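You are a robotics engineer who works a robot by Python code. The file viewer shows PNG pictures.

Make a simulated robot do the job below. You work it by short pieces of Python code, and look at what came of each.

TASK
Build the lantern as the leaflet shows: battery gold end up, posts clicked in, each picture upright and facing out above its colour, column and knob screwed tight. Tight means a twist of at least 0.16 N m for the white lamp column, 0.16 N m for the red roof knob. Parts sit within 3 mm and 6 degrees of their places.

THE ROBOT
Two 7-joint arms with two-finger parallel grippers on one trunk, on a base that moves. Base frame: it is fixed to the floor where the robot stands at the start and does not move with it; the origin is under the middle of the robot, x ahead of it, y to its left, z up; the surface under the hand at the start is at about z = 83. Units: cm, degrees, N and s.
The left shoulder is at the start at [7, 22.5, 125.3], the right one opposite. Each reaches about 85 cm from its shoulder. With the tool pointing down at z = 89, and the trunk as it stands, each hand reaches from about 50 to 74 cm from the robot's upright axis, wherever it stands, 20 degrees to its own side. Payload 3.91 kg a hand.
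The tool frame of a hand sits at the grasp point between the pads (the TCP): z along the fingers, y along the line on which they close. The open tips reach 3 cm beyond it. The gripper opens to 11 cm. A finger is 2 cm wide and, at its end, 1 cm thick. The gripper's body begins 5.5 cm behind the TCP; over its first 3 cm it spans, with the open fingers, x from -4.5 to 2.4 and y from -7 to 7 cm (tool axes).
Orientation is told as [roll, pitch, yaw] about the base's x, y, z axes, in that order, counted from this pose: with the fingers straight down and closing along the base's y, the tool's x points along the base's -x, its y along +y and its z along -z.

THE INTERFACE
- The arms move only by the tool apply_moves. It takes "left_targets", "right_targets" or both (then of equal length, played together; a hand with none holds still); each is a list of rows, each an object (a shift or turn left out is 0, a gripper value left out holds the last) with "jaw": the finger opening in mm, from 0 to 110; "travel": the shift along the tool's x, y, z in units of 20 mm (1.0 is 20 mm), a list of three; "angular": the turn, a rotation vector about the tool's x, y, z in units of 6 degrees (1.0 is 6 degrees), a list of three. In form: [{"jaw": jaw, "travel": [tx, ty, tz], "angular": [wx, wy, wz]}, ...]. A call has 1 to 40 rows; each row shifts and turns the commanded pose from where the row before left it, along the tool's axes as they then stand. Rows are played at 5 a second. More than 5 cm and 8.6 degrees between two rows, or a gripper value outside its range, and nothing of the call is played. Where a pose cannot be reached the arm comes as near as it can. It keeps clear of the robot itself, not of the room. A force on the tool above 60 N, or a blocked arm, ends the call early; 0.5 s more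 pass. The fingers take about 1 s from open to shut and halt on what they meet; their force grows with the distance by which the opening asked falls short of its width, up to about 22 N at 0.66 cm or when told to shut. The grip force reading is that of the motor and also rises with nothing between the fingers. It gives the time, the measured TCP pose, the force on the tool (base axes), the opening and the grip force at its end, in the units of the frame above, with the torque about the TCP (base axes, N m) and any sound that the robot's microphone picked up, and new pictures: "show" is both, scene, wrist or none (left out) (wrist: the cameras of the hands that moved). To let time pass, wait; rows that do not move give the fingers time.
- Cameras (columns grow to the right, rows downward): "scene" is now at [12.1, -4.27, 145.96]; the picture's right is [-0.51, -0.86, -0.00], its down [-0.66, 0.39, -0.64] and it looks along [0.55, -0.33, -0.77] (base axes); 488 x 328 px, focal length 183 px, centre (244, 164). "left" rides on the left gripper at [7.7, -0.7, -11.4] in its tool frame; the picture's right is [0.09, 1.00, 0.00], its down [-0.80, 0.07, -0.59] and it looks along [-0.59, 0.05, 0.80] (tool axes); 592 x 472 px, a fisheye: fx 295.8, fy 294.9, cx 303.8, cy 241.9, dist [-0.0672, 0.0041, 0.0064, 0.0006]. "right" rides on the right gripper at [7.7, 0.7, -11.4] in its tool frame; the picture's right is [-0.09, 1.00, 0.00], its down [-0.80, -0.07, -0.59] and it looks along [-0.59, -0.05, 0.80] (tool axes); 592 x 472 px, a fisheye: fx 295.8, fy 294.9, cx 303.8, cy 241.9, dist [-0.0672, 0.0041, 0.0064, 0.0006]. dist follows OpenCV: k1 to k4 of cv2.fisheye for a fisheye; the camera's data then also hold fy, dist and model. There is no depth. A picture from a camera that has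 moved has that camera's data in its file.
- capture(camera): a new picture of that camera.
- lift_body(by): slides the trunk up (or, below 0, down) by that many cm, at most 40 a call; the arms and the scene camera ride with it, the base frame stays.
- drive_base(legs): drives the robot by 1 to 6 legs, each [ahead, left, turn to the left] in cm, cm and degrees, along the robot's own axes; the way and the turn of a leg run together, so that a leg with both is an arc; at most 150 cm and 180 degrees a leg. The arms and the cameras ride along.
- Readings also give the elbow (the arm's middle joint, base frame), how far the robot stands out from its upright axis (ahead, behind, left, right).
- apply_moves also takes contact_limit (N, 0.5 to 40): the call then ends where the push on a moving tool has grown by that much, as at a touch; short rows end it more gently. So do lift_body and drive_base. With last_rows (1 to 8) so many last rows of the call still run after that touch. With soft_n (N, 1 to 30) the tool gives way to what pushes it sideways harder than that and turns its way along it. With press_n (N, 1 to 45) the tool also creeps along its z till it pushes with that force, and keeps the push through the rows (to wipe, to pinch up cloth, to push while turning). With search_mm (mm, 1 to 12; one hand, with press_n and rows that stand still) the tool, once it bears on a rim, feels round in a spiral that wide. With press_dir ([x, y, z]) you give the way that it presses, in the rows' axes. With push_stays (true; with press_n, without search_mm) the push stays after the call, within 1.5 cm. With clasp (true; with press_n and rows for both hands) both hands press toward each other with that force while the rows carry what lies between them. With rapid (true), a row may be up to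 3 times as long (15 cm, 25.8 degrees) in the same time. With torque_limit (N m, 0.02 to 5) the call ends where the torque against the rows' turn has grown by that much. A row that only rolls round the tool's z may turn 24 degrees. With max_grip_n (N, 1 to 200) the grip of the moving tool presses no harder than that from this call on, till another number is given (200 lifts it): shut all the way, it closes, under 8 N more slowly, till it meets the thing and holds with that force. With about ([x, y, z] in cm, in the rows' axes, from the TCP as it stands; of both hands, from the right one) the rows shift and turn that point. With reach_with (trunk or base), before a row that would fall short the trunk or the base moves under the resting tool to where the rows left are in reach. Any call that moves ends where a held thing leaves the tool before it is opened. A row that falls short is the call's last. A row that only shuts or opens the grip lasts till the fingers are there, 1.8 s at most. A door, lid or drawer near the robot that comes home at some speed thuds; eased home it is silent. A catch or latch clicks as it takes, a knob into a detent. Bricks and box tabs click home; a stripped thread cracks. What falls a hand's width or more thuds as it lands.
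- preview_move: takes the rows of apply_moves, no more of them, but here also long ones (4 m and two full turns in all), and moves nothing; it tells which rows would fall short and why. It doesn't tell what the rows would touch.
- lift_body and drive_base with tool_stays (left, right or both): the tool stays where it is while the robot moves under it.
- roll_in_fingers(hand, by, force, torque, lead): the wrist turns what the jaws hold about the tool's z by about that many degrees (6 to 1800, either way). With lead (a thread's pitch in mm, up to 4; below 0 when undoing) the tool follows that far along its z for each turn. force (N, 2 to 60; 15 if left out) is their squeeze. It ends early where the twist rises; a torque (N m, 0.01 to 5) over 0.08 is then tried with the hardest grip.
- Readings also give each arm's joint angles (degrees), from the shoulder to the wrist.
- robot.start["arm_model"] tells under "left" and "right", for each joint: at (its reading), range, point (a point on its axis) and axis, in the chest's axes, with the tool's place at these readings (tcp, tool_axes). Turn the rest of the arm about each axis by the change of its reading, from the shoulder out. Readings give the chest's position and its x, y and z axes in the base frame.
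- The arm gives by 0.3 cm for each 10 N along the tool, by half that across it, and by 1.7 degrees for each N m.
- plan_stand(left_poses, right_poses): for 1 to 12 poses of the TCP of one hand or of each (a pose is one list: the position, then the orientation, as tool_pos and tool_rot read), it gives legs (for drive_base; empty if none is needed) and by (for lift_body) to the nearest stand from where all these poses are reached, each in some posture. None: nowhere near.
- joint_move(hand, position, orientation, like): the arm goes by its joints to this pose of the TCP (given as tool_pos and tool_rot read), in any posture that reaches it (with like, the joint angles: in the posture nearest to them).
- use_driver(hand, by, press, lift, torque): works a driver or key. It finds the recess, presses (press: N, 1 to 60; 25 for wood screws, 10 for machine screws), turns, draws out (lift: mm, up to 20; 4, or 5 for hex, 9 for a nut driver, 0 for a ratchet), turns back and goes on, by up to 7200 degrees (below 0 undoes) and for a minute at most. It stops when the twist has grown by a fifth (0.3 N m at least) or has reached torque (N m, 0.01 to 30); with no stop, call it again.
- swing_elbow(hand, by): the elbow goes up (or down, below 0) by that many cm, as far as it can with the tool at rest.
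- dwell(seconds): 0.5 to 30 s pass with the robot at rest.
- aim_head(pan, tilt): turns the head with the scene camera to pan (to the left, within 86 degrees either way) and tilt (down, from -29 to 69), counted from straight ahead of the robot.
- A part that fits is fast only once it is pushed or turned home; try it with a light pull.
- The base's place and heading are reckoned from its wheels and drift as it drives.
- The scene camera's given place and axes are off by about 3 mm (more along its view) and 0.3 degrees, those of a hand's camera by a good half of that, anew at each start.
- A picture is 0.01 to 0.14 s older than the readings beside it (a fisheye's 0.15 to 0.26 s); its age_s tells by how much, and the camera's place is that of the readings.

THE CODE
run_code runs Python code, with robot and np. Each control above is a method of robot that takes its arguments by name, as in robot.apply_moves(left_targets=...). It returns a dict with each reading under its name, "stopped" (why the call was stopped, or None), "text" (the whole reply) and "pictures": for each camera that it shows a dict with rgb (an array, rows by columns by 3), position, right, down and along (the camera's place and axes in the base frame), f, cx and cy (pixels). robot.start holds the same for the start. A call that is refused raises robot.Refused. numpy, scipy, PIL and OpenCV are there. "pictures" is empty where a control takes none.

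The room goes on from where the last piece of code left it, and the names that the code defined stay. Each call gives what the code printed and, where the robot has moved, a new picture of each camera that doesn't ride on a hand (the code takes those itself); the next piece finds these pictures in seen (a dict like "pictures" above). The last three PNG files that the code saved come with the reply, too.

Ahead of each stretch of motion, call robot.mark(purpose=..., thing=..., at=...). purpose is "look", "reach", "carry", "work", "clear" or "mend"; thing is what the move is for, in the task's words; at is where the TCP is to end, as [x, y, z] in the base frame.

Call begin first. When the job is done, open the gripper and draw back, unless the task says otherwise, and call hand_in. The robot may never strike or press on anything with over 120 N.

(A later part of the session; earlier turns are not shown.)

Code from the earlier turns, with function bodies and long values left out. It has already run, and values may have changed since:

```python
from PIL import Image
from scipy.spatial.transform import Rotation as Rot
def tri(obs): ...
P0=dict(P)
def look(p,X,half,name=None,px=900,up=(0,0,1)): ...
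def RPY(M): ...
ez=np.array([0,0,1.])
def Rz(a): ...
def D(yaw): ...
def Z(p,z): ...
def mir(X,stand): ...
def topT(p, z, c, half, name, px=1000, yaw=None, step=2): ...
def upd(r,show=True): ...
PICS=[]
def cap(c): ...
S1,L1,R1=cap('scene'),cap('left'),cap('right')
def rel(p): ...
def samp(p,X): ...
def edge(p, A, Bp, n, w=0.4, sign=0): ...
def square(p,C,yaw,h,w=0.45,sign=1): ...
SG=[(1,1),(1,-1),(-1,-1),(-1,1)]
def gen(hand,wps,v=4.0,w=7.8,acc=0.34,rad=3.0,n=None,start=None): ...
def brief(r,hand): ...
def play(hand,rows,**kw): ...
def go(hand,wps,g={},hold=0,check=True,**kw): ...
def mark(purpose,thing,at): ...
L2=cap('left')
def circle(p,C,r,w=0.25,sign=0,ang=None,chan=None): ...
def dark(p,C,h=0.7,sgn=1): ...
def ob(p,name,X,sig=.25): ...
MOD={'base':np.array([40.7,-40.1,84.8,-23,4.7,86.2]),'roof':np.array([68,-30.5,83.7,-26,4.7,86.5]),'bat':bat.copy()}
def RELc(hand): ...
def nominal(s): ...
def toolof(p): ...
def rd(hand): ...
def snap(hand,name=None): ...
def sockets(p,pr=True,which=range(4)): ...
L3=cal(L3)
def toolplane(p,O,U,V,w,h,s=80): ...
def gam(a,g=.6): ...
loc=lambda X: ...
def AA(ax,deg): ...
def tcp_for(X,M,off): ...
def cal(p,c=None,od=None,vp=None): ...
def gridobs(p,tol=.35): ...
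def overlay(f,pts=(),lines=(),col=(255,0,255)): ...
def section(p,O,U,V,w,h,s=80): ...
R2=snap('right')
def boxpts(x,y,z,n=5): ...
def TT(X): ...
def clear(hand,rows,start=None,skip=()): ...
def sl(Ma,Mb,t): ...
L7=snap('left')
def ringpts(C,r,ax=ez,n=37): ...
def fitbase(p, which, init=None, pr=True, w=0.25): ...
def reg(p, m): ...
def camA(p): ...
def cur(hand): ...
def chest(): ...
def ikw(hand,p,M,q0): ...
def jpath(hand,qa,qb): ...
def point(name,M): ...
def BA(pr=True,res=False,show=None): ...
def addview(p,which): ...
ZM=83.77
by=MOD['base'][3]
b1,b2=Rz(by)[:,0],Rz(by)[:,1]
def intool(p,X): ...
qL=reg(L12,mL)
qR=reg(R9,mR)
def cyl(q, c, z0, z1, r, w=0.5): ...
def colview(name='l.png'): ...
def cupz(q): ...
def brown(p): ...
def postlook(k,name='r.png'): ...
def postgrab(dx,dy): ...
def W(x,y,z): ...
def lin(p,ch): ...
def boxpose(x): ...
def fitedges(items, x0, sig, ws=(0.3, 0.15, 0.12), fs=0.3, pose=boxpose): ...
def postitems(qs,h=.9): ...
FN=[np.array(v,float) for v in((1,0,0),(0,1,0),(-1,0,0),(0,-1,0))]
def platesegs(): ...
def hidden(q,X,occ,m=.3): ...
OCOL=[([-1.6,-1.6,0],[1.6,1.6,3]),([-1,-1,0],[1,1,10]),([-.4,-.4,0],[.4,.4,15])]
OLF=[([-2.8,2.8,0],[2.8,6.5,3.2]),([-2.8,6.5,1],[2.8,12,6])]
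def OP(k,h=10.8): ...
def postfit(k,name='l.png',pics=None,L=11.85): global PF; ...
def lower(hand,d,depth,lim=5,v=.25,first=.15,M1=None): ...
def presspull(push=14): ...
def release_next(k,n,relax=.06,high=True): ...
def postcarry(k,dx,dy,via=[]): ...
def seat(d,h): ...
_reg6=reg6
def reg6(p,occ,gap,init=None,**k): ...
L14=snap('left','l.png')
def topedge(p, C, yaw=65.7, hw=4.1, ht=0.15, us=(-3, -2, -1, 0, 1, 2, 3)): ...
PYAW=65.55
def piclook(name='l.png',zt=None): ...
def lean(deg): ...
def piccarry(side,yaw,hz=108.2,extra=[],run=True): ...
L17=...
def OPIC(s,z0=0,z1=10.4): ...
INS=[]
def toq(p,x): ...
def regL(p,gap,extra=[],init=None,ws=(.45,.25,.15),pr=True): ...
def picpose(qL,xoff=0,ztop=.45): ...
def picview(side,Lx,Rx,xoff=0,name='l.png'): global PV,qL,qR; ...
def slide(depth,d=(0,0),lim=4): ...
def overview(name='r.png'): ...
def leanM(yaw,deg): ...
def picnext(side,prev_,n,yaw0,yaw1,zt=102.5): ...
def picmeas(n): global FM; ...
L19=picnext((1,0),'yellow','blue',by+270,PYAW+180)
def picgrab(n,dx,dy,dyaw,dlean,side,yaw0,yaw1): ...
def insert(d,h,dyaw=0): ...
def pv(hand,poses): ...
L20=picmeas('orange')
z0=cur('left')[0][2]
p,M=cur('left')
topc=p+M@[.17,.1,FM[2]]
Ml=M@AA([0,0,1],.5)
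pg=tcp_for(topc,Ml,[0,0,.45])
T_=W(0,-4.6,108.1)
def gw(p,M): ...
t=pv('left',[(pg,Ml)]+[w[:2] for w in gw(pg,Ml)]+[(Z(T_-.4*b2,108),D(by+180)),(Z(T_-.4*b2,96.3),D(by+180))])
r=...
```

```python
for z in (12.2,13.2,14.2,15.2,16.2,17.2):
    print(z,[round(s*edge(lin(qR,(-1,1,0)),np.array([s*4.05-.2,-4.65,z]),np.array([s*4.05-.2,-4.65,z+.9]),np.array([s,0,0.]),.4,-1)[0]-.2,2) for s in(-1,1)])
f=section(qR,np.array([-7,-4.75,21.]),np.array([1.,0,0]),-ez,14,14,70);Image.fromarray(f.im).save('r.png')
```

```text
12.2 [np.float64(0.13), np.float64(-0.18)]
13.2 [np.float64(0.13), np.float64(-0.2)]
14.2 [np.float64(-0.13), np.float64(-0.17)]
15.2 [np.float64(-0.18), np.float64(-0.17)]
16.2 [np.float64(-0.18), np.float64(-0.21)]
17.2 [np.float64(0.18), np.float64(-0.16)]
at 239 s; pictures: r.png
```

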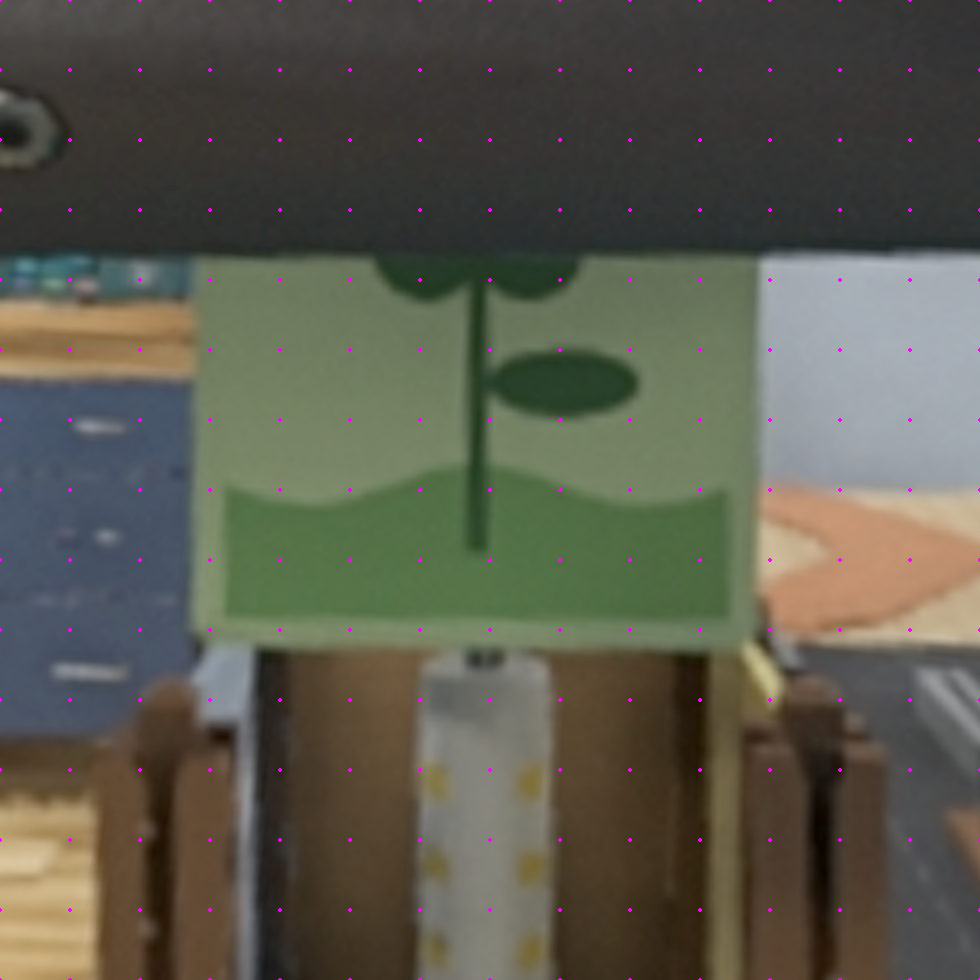

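```python
r=insert((.21,.08),1.42,-.1)
R20=overview()
m=MOD['roof'];print(m)
for p_ in (L1,L2,L3,L14):
    q=cal(p_);C=dark(q,point(('roof',4),MOD),.7);print(C,circle(q,C,1.8,w=.25,ang=np.degrees(np.arctan2(*(C-q['position'])[1::-1]))+np.arange(-90,91,12))[1:],circle(q,C,.4,w=.2,sign=1)[1])
a=look(cal(L3),point(('roof',4),MOD)-1.5*ez,8,None,700);b=look(cal(R20),point(('roof',4),MOD)-1.5*ez,8,None,700)
Image.fromarray(gam(np.hstack([a.im,b.im]),.8)).save('l.png')
```

```text
t 245.1 left pos [39.14, -44.42, 96.63] rot [0.1, -0.2, 156.6] F [0.0, -0.3, -0.1]  M [0.01, -0.04, -0.01] gap 0.24 22.2 q [111.0, -17.6, -116.7, 81.1, -59.5, 24.6, 11.3]
   >> left joints allow a turn about the tool's z of: [20.0, -170.0]
   >> stopped in row 30 (left hand): the force on the tool changed by as much as was asked; the commanded pose now lies on the row's line, as far along as the tool got
 sank 11.646945249746892 of 11.77
 cam-tool right [ 34.44 -55.   101.56] [ -0.38 -45.57  67.47] reading [ 34.27 -55.06 101.54] [ -0.2 -45.5  67.3]
[ 67.3  -30.35  84.37 -26.15   4.6   86.98]
[ 67.19 -30.51  86.98] (np.float64(1.7319085373508147), np.float64(0.014485973631121671)) 0.35917191607066323
[ 67.3  -30.2   86.98] (np.float64(1.7263531086690793), np.float64(0.012489541730464957)) 0.4107789884887007
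[ 67.32 -30.25  86.98] (np.float64(1.7741157850754805), np.float64(0.01704397083560165)) 0.4237114175692685
[ 67.43 -30.37  86.98] (np.float64(1.869867631264085), np.float64(0.010553635425474557)) 0.44746892262078913
at 245 s; pictures: scene, r.png, l.png
```

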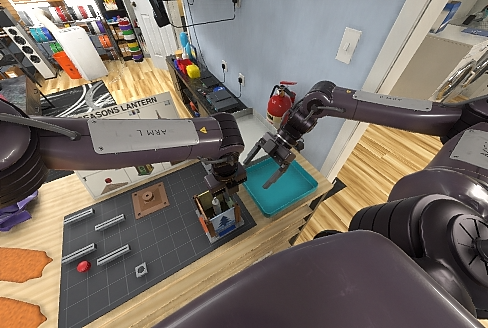

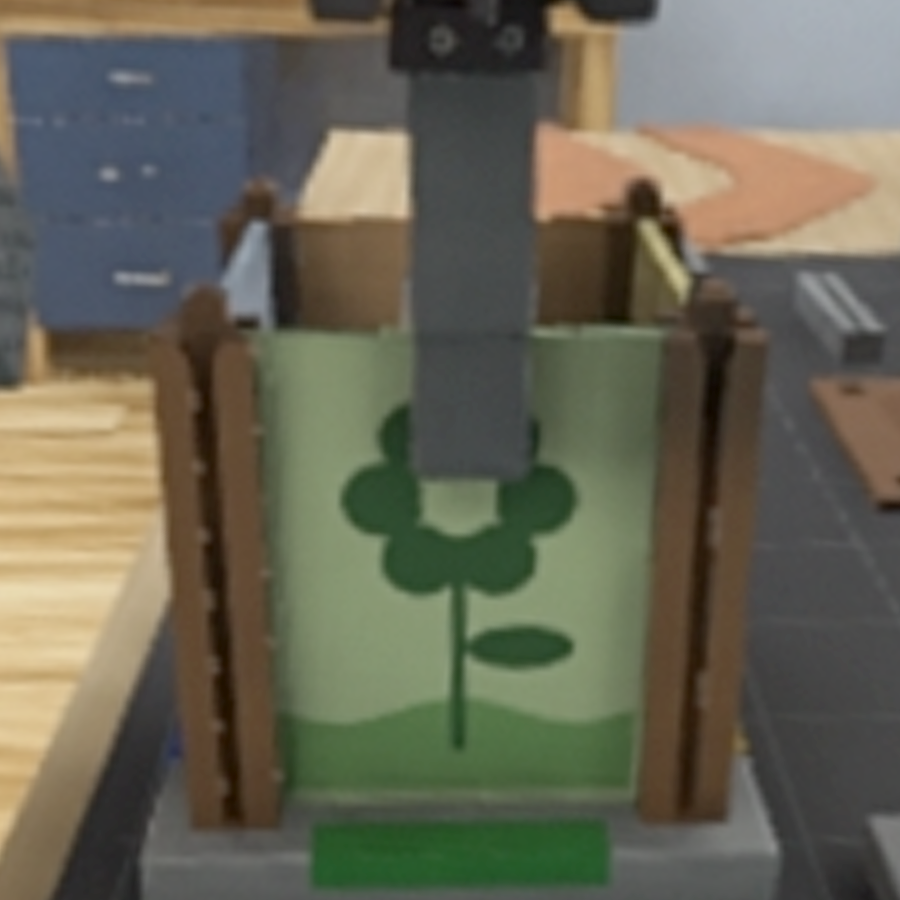

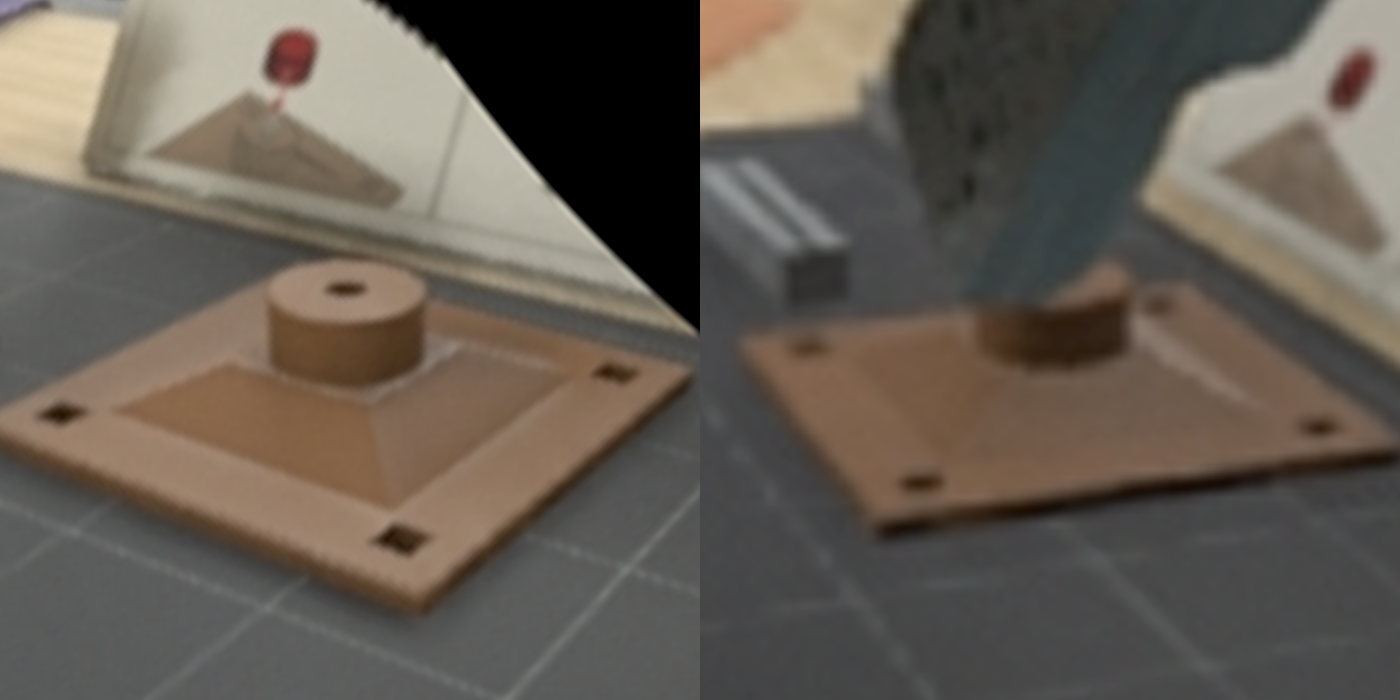

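```python
p,M=cur('left');mark('clear','green picture',p+8*ez)
r=play('left',[{'jaw':20}]);INS.append((0,-1))
RC=np.array([67.35,-30.35,0]);RY=MOD['roof'][3];T_=Z(RC,92)
mark('reach','roof',Z(RC,88.7))
wps=[(p+3.2*ez,M,20,1.5),(Z(p,105.3),M,20,2.5),(Z(p+.33*(T_-p),105.3),M,30),(Z(p+.9*(T_-p),96),D(RY+180),58),(T_,D(RY+180),58,2.5)]
r=go('left',wps,g=dict(v=3.8,rad=1.5),hold=2)
L22=snap('left','l.png')
def rooffit(p,x0,which=range(4),zc=2.61,pr=True,boss=True):
    # pose of the brim's top from holes and rim
    def items(x):
        t,A=boxpose(x);out=[];v=A.T@(p['position']-t)
        for k in which:
            c=np.array([4.6*SG[k][0],4.6*SG[k][1],0])
            for i in range(4): out.append((p,c+.42*FN[i]-.22*FN[(i+1)%4],c+.42*FN[i]+.22*FN[(i+1)%4],FN[i],1))
        for i in range(4):
            if v@FN[i]<5.5:
                for u in(-5.5,-3.5,-1,1.5,3.5): out.append((p,RW*FN[i]+u*FN[(i+1)%4],RW*FN[i]+(u+2)*FN[(i+1)%4],FN[i],0))
        return [o for o in out if not any(hidden(p,t+A@X,[(t+[-1.6,-1.6,0],t+[1.6,1.6,2.6])],.1) for X in o[1:3])]
    x,res=fitedges(items,x0,np.array([.5,.5,.3,.3,.3,1]),ws=(.4,.2,.15))
    if pr: print(' roof',x,res)
    return x
RW=5.9;L22['gap']=5.8
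xr=rooffit(L22,np.r_[RC[:2],84.37,0,0,RY])
print(circle(L22,xr[:3]+2.61*ez,.42,w=.2,sign=1),circle(L22,xr[:3]+2.61*ez,1.8,w=.2,ang=np.arange(-100,60,10),sign=-1),toolof(L22)[0])
```

```text
t 245.8 left pos [39.16, -44.42, 96.67] rot [0.0, -0.2, 156.6] F [0.4, 0.7, -0.4] [-0.24, -0.09, -0.21] M [-0.01, -0.01, 0.03] gap 2.07 0.1 q [111.0, -17.6, -116.7, 81.0, -59.6, 24.7, 11.1]
   >> left joints allow a turn about the tool's z of: [20.0, -170.0]
t 249.7 left pos [67.38, -30.1, 92.01] rot [0.2, -0.2, 154.1] F [0.6, -0.7, 0.5] [0.24, 0.38, -0.05] M [0.01, -0.05, 0.0] gap 5.77 0.0 q [98.3, 7.8, -125.3, 59.3, -63.4, 24.1, -37.2]
   >> left joints allow a turn about the tool's z of: [150.0, -220.0]
 cam-tool left [ 67.39 -30.16  91.89] [  0.24  -0.24 154.19] reading [ 67.38 -30.1   92.01] [  0.2  -0.2 154.1]
 roof [ 67.44 -30.32  84.43   0.02  -0.36 -26.07] [-0.1  0.3 -0.6 -1.  -0.2 -0.9 -0.4  0.  -0.4 -0.2  0.1  0.1  0.  -0.1
 -0.1]
(array([ 67.46, -30.32,  87.04]), np.float64(0.4543564520822248), np.float64(0.0034359629327213054)) (array([ 67.53, -30.34,  87.04]), np.float64(1.7230863761109931), np.float64(0.014277866619262527)) [ 67.39 -30.16  91.89]
at 250 s; pictures: scene, l.png
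```

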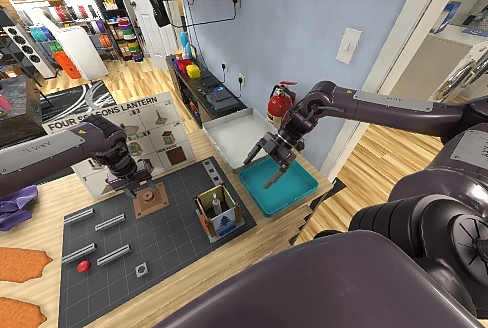

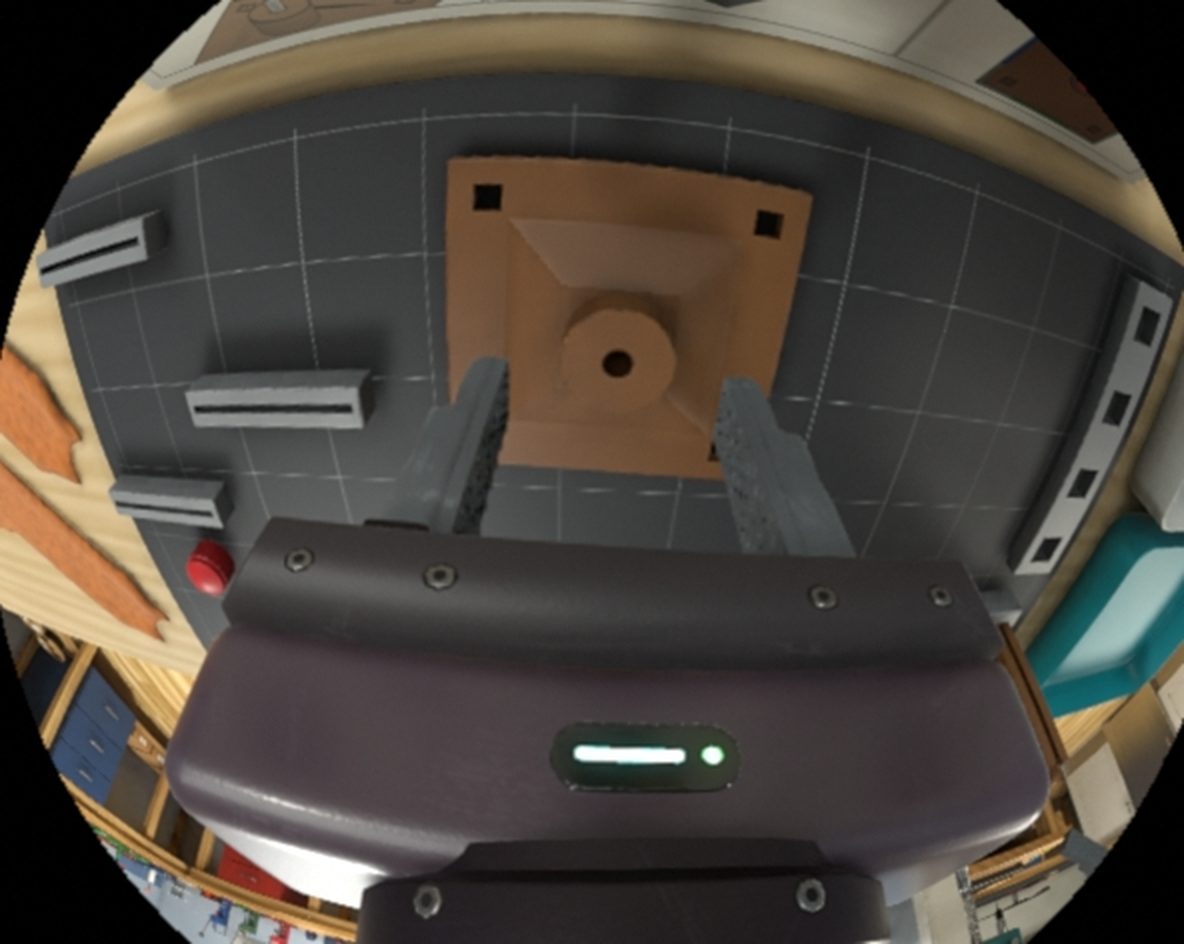

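```python
p,M=cur('left');pg=p+[.07,-.16,-3.15]
r=go('left',[(pg,D(-26.07+180))],g=dict(v=.6),contact_limit=4)
r=play('left',[{'jaw':0},{}]);assert 3.1<r['left_finger_gap']<3.7
L23=snap('left');L23['gap']=3.5;xr=rooffit(L23,xr)
p,M=toolof(L23);t,A=boxpose(xr);ROOF_T=(M.T@(t-p),M.T@A);print(ROOF_T[0],RPY(ROOF_T[1]))
p,M=cur('left');T_=W(0,0,106.5)
mark('carry','roof',W(0,0,101.1))
wps=[(p+2*ez,M,None,1.2),(Z(p+.12*(T_-p),104),M),(Z(p+.45*(T_-p),108),D(by+180)),(Z(T_,108),D(by+180)),(T_,D(by+180),None,1.)]
r=go('left',wps,g=dict(v=3.5,rad=2.5),hold=2)
L24=snap('left','l.png');R21=overview()
```

```text
t 251.7 left pos [67.26, -30.25, 88.54] rot [0.0, 0.3, 154.1] F [0.0, -0.5, 0.0]  M [0.0, -0.01, -0.01] gap 5.77 0.0 q [94.4, 6.1, -126.4, 56.1, -60.8, 22.4, -37.3]
   >> left joints allow a turn about the tool's z of: [150.0, -230.0]
t 252.7 left pos [67.22, -30.23, 88.56] rot [-0.3, 0.2, 153.7] F [0.4, 1.0, 1.0] [0.2, 0.12, -0.09] M [-0.04, -0.07, -0.02] gap 3.54 22.0 q [94.5, 6.0, -126.6, 56.1, -61.0, 22.6, -37.6]
   >> left joints allow a turn about the tool's z of: [150.0, -230.0]
 cam-tool left [ 67.32 -30.47  88.68] [ -0.35   0.14 153.72] reading [ 67.22 -30.23  88.56] [ -0.3   0.2 153.7]
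 roof [ 67.3  -30.45  84.4    0.03  -0.38 -26.09] [-0.3  0.1 -0.9 -1.3 -0.2 -1.2 -0.4 -0.  -0.1 -0.2  0.   0.1  0.   0.
 -0.1]
[-0.04  0.01  4.28] [  0.32  -0.24 179.81]
t 256.5 left pos [40.59, -40.07, 106.67] rot [0.3, 0.0, 157.0] F [0.3, 0.1, -1.5] [-0.26, -0.22, -0.85] M [-0.03, -0.02, 0.0] gap 3.54 22.0 q [119.9, -4.6, -106.2, 92.5, -69.4, 28.6, 9.2]
   >> left joints allow a turn about the tool's z of: [150.0, -170.0]
 cam-tool left [ 40.75 -39.99 106.76] [  0.41  -0.04 157.11] reading [ 40.59 -40.07 106.67] [  0.3   0.  157. ]
 cam-tool right [ 34.4  -54.99 101.56] [ -0.41 -45.57  67.49] reading [ 34.23 -55.05 101.56] [ -0.2 -45.5  67.3]
at 257 s; pictures: scene, l.png, r.png
```

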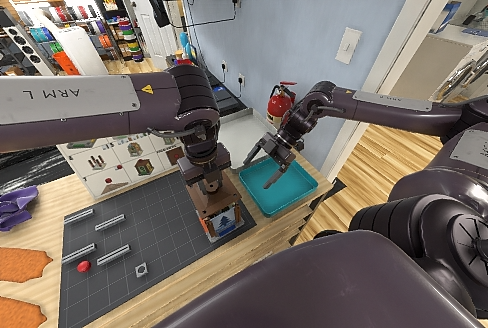

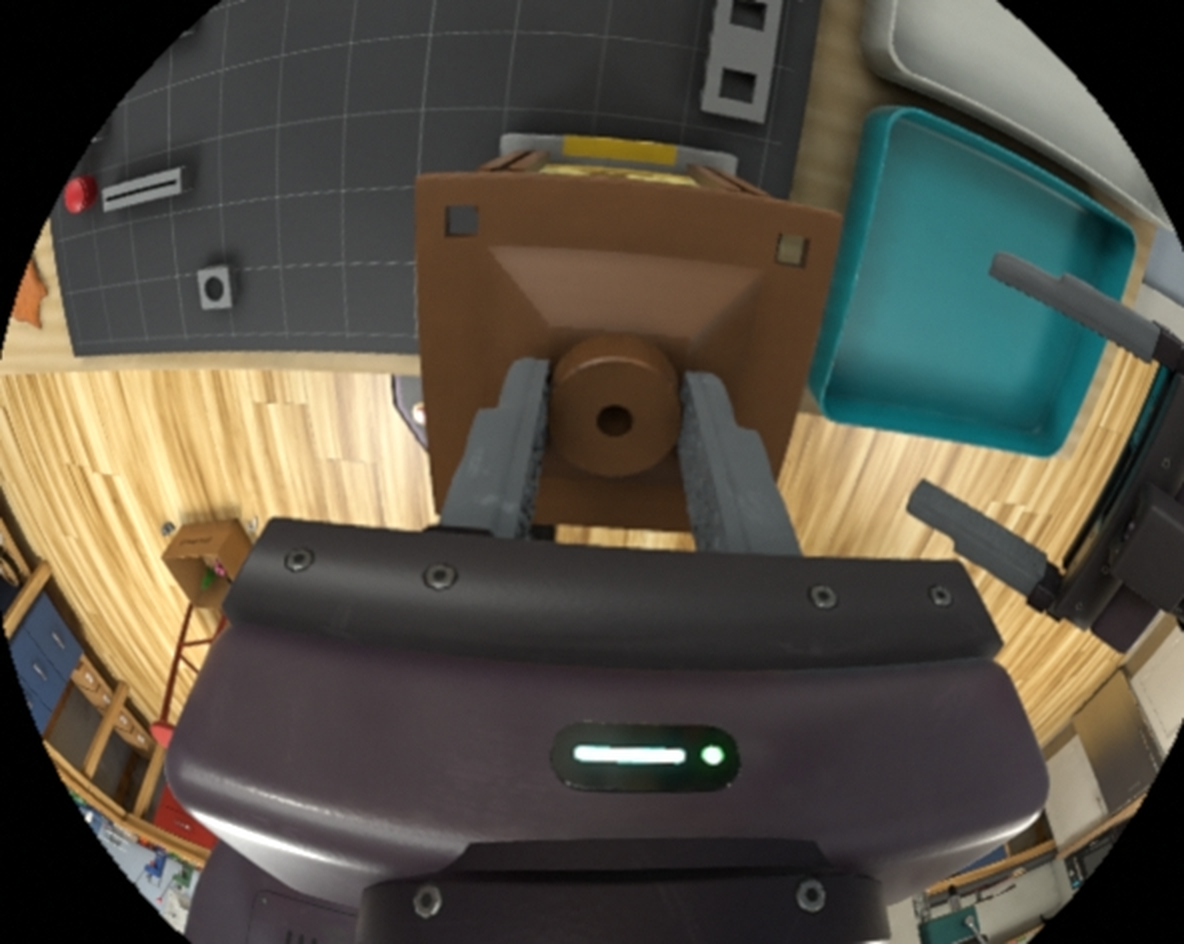

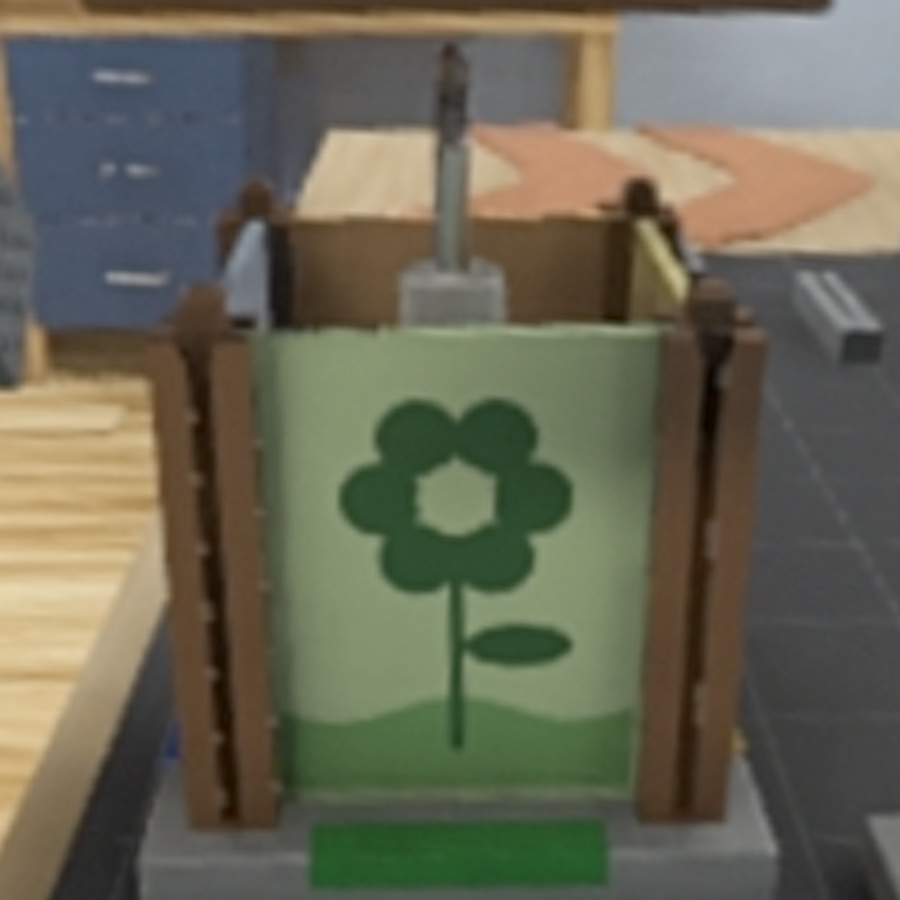

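```python
OROOF=lambda z:([-5.9,-5.9,z-.6],[5.9,5.9,z])
def roofview(Lx,Rx):
    global qL,qR,RV
    p,M=toolof(Lx);zr=(p+M@ROOF_T[0])[2]-85.85
    qL=regL(Lx,3.5,[OROOF(zr)],ws=(.35,.25,.15));qR=regL(Rx,10,[OROOF(zr)],init=qR['x'])
    tb,Ab=boxpose(qL['x']);g=Ab.T@(p+M@ROOF_T[0]-tb);A=Ab.T@M@ROOF_T[1];print(' roof by tool',g,Rot.from_matrix(A).as_euler('xyz',degrees=True))
    for k in (0,1): print('  hole',k,square(qL,[4.6,4.6*SG[k][1],g[2]],0,.45,w=.2,sign=0))
    print('  centre',circle(qL,g+2.61*ez,.45,w=.15,sign=1))
    a=section(qR,np.array([-7,-5.9,19.]),np.array([1.,0,0]),-ez,14,10,70);b=section(qR,np.array([-3,0,21.]),np.array([1.,0,0]),-ez,6,10,70)
    Image.fromarray(np.hstack([a.im,b.im])).save('r.png')
    c=section(qL,np.array([7.5,7,0.]),np.array([0,-1.,0]),np.array([-1.,0,0]),14,4,80);d=section(qL,np.array([7.5,7,g[2]]),np.array([0,-1.,0]),np.array([-1.,0,0]),14,4,80)
    Image.fromarray(np.vstack([c.im,d.im])).save('l.png');return g,A
q17=regL(cal(L17),.3,[OPIC((1,0),11,22)],pr=False);q9=_reg6(cal([p for p in PICS if p['cam']=='right' and abs(p['tp'][0]-38.34)<.01][0]),OCOL+OLF+[OP(3)],1.8)
print('rod tip',[circle(q9,[0,0,z],.35,w=.15,sign=-1) for z in (14.7,14.9)])
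g,A=roofview(L24,R21)
```

```text
reg right [ 40.75 -39.8   85.97  -0.06   0.07 -23.13] 31 med res 0.3 bad 0
rod tip [(array([ 0.03, -0.04, 14.7 ]), np.float64(0.3060866426497815), np.float64(0.0022617544497936636)), (array([-0.09, -0.11, 14.9 ]), np.float64(0.2993292975064076), np.float64(0.002236188043400365))]
 reg left [ 40.71 -40.01  85.95   0.     0.06 -23.21] 11 med res 0.0 bad 0 ptop []
 reg right [ 40.74 -40.    85.9   -0.02  -0.13 -23.27] 27 med res 0.1 bad 2 ptop [0.2, 0.0, -0.0, -0.1, 0.8, -0.1, 0.8, -0.1, 0.0, 0.3]
 roof by tool [-0.02 -0.01 16.53] [-0.73 -0.26  0.52]
  hole 0 (array([ 4.55,  4.59, 16.53]), (np.float64(0.8948312654360425), np.float64(0.9407225954048892)))
  hole 1 (array([ 4.65, -4.5 , 16.53]), (np.float64(0.8264720156107481), np.float64(0.6607323037172267)))
  centre (array([-0.  ,  0.03, 19.14]), np.float64(0.46586263556923807), np.float64(0.003908464724441622))
at 257 s; pictures: r.png, l.png
```

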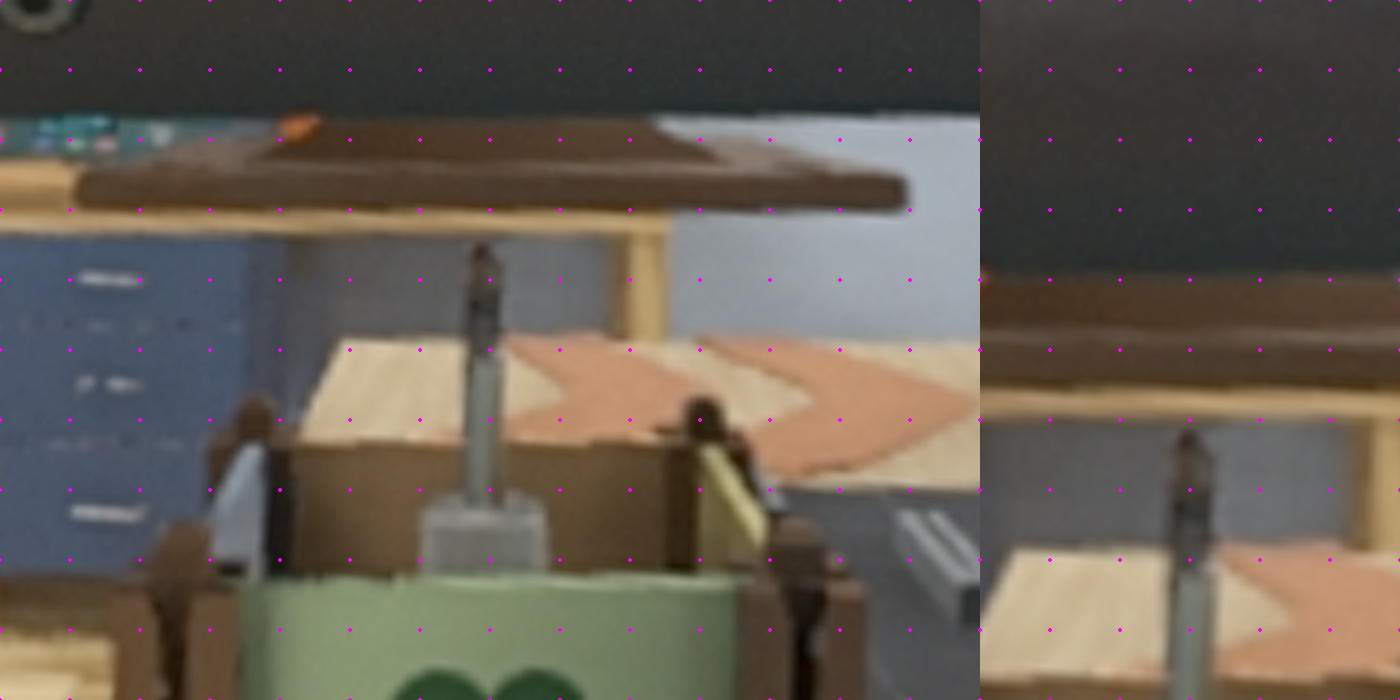

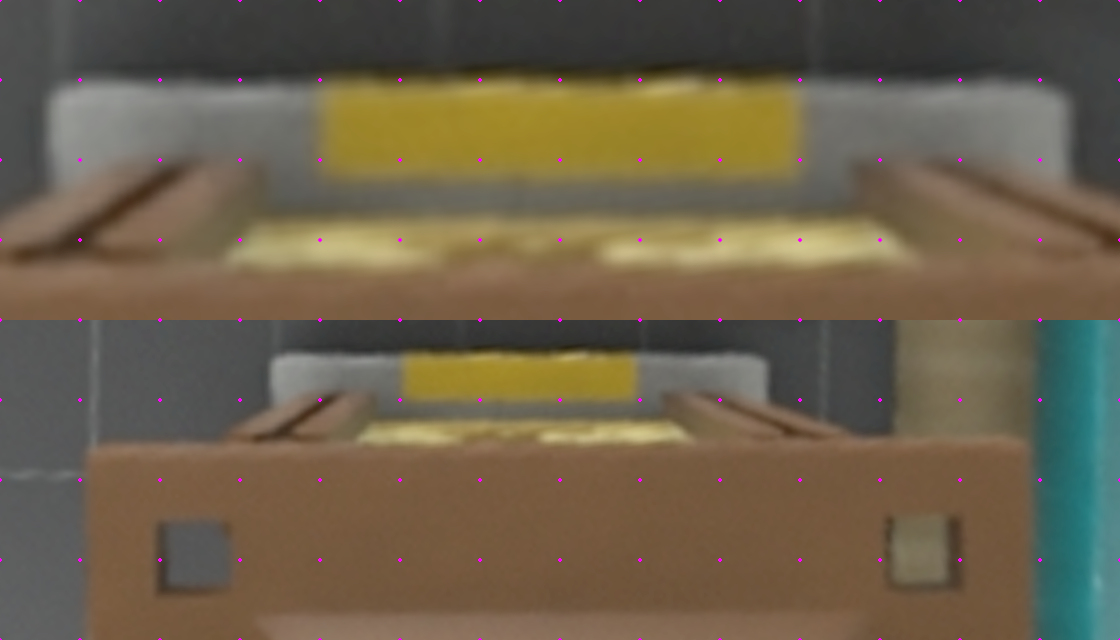

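```python
p,M=cur('left');M1=AA(b1,.4)@Rz(-.5)@M
r=go('left',[(p-.8*ez,M1),(p-4.6*ez,M1),(p-6.0*ez,M1,None,.25)],g=dict(v=.45,rad=.1,acc=.5),contact_limit=4,check=False)
print('sank',p[2]-r['left_tool_pos'][2])
L25=snap('left','s.png');R22=snap('right')
a=section(toq(R22,qR['x']),np.array([-7,-5.9,17.]),np.array([1.,0,0]),-ez,14,10,80);Image.fromarray(a.im).save('r.png')
```

```text
t 260.4 left pos [40.73, -39.99, 101.03] rot [-0.2, 0.2, 156.6] F [-0.6, -0.2, -0.3]  M [-0.02, 0.0, -0.01] gap 3.54 22.2 q [114.0, -6.6, -110.3, 91.9, -66.1, 22.7, 9.5]
   >> left joints allow a turn about the tool's z of: [130.0, -170.0]
   >> stopped in row 17 (left hand): the force on the tool changed by as much as was asked; the commanded pose now lies on the row's line, as far along as the tool got
sank 5.685321134095773
 cam-tool left [ 40.76 -40.04 101.09] [ -0.25   0.14 156.53] reading [ 40.73 -39.99 101.03] [ -0.2   0.2 156.6]
 cam-tool right [ 34.42 -55.   101.55] [ -0.37 -45.57  67.46] reading [ 34.25 -55.06 101.54] [ -0.2 -45.5  67.3]
at 260 s; pictures: scene, s.png, r.png
```

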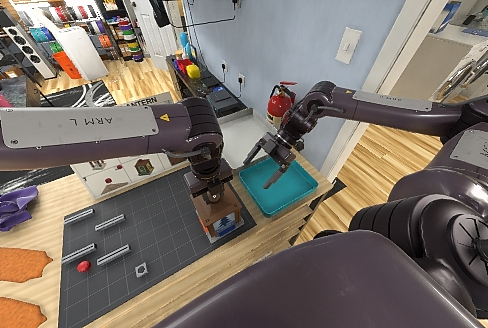

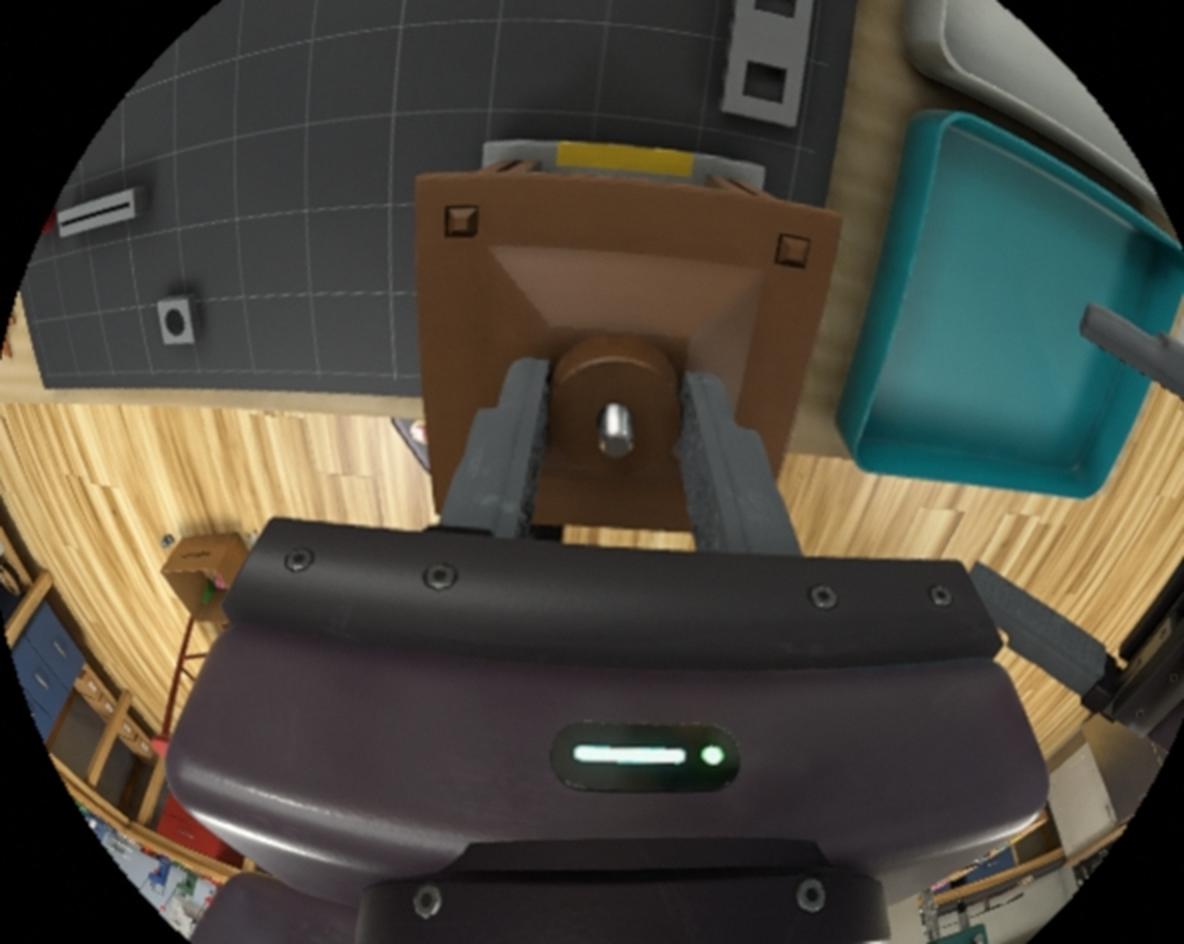

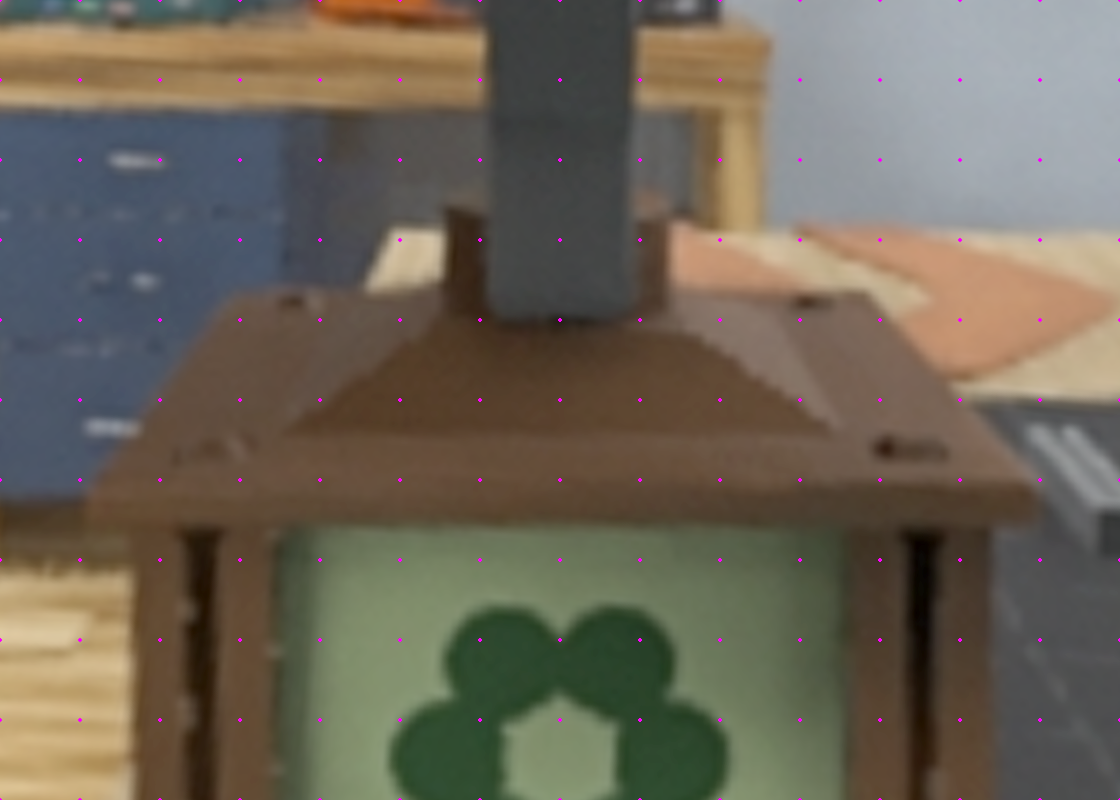

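```python
def redblob(p,X,h=3):
    f=look(p,X,h,None,200);a=f.im.astype(float);m=(a[...,0]>1.8*a[...,1])&(a[...,0]>1.6*a[...,2])&(a[...,0]>45)&(a[...,2]>.6*a[...,1])
    j,i=np.nonzero(m);return f(i.mean(),j.mean()),f
K0=np.array([63.8,-4.5,84.7])
o=[redblob(cal(p_),K0) for p_ in (L20,L22,L24,P0['left'])]
KN,e=tri([x[0] for x in o]);print(KN,e)
ims=[look(cal(p_),KN,2.5,None,400).im for p_ in (L20,L22,L19)];Image.fromarray(np.hstack(ims)).save('l.png')
print('tray rim',TT(tri([(cal(L7),(380/2,132/2)),(cal(R2),(872/2,420/2))])[0]))
Mh=AA(b1,65)@D(by+90);ph=tcp_for(W(0,-4.4,96.8+.7),Mh,[.95,0,2.98])
print(pv('right',[(ph+1.5*ez-3*b2,Mh),(ph,Mh),(ph-1*ez,Mh)]))
print(pv('left',[(Z(cur('left')[0],105),D(by+180)),(Z(KN,91),D(by+180)),(Z(KN,87),D(by+180)),(W(0,0,106),D(by+180))]))
```

```text
[64.06 -4.51 84.61] [array([ 0.8, -0.7]), array([0.1, 1.8]), array([ 0.4, -0.6]), array([ 0.2, -0.1])]
tray rim [ 65.09 -35.11  87.39]
every row is in reach
every row is in reach
at 260 s; pictures: scene, l.png
```

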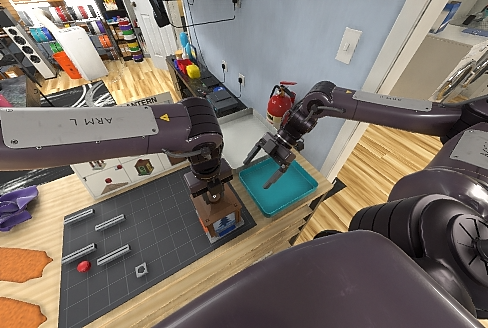

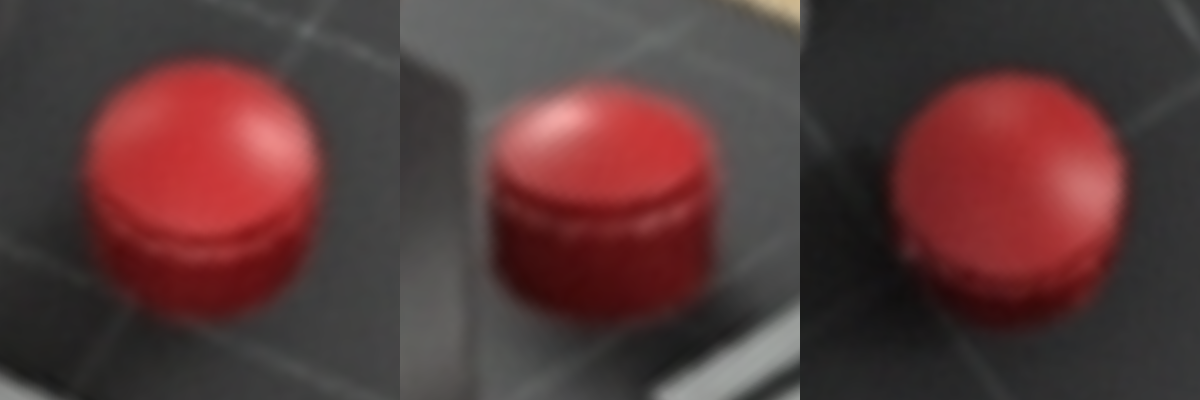

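```python
p,M=cur('left');mark('clear','roof',p+4*ez)
r=play('left',[{'jaw':47}])
T_=Z(KN,90.6);KY=181
wL=[(p+2.2*ez,M,None,1.5),(p+4.4*ez,M,None,2.5),(Z(p+.3*(T_-p),105),D(163)),(Z(p+.92*(T_-p),94),D(KY)),(T_,D(KY),None,2.5)]
rowsL=gen('left',wL,v=3.8,rad=1.2)
ph=tcp_for(W(0,-4.4,96.8+.8),Mh,[.95,0,2.98])
wR=[(ph+1.0*ez-2*b2,Mh,52),(ph,Mh,50,1.)]
rowsR=[{}]*6+gen('right',wR,v=2,rad=1.5,n=len(rowsL)-6);print(len(rowsL),len(rowsR))
mark('reach','red roof knob',Z(KN,87.2))
r=upd(robot.apply_moves(left_targets=rowsL+[{}]*2,right_targets=rowsR+[{}]*2),False);brief(r,'left');brief(r,'right')
L26=snap('left','l.png');R23=snap('right','r.png')
def knobfit(Lx,C):
    a=np.degrees(np.arctan2(*(C-Lx['position'])[1::-1]))
    c1=circle(Lx,Z(C,ZM+1.7),1.42,w=.3,sign=-1,chan=(1,-1,0),ang=a+np.arange(-80,81,10));c2=circle(Lx,Z(C,ZM+.05),1.42,w=.3,sign=-1,chan=(1,-1,0),ang=a+np.arange(100,261,10))
    print(c1,c2,intool(Lx,c1[0]),intool(Lx,c2[0]));return intool(Lx,(c1[0]+c2[0])/2)
kt=knobfit(L26,KN)
```

```text
t 261.2 left pos [40.74, -39.98, 101.07] rot [-0.3, 0.2, 156.6] F [0.5, 0.5, -0.8] [-0.03, -0.1, -0.31] M [0.01, 0.0, -0.02] gap 4.73 0.0 q [114.1, -6.6, -110.3, 91.8, -66.2, 22.8, 9.5]
   >> left joints allow a turn about the tool's z of: [130.0, -170.0]
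18 18
t 266.1 left pos [64.09, -4.73, 90.41] rot [0.3, -0.2, -179.4] F [0.2, 0.8, -0.4] [-0.05, 0.18, 0.0] M [0.0, 0.01, 0.03] gap 4.73 0.2 q [103.5, 55.9, -125.1, 98.9, -65.0, 4.0, -23.8]
   >> left joints allow a turn about the tool's z of: [150.0, -200.0]
   >> right joints allow a turn about the tool's z of: [120.0, -220.0]
t 266.1 right pos [38.1, -46.16, 99.74] rot [0.0, -64.8, 66.8] F [-0.1, 0.4, 0.1] [-0.1, -0.2, -0.01] M [0.0, 0.05, 0.02] gap 5.15 0.0 q [95.1, 79.2, -121.0, 114.6, -24.2, 43.1, 46.0]
   >> left joints allow a turn about the tool's z of: [150.0, -200.0]
   >> right joints allow a turn about the tool's z of: [120.0, -220.0]
 cam-tool left [64.3  -4.68 90.57] [   0.3    -0.31 -179.28] reading [64.09 -4.73 90.41] [   0.3   -0.2 -179.4]
 cam-tool right [ 38.13 -46.08  99.52] [  0.09 -64.85  66.74] reading [ 38.1  -46.16  99.74] [ -0.  -64.8  66.8]
(array([64.13, -4.51, 85.47]), np.float64(1.355648644945178), np.float64(0.0034474937373444323)) (array([64.16, -4.52, 83.82]), np.float64(1.3914438942844471), np.float64(0.004736429877318775)) [-0.13 -0.2   5.09] [-0.1  -0.2   6.74]
at 266 s; pictures: scene, l.png, r.png
```

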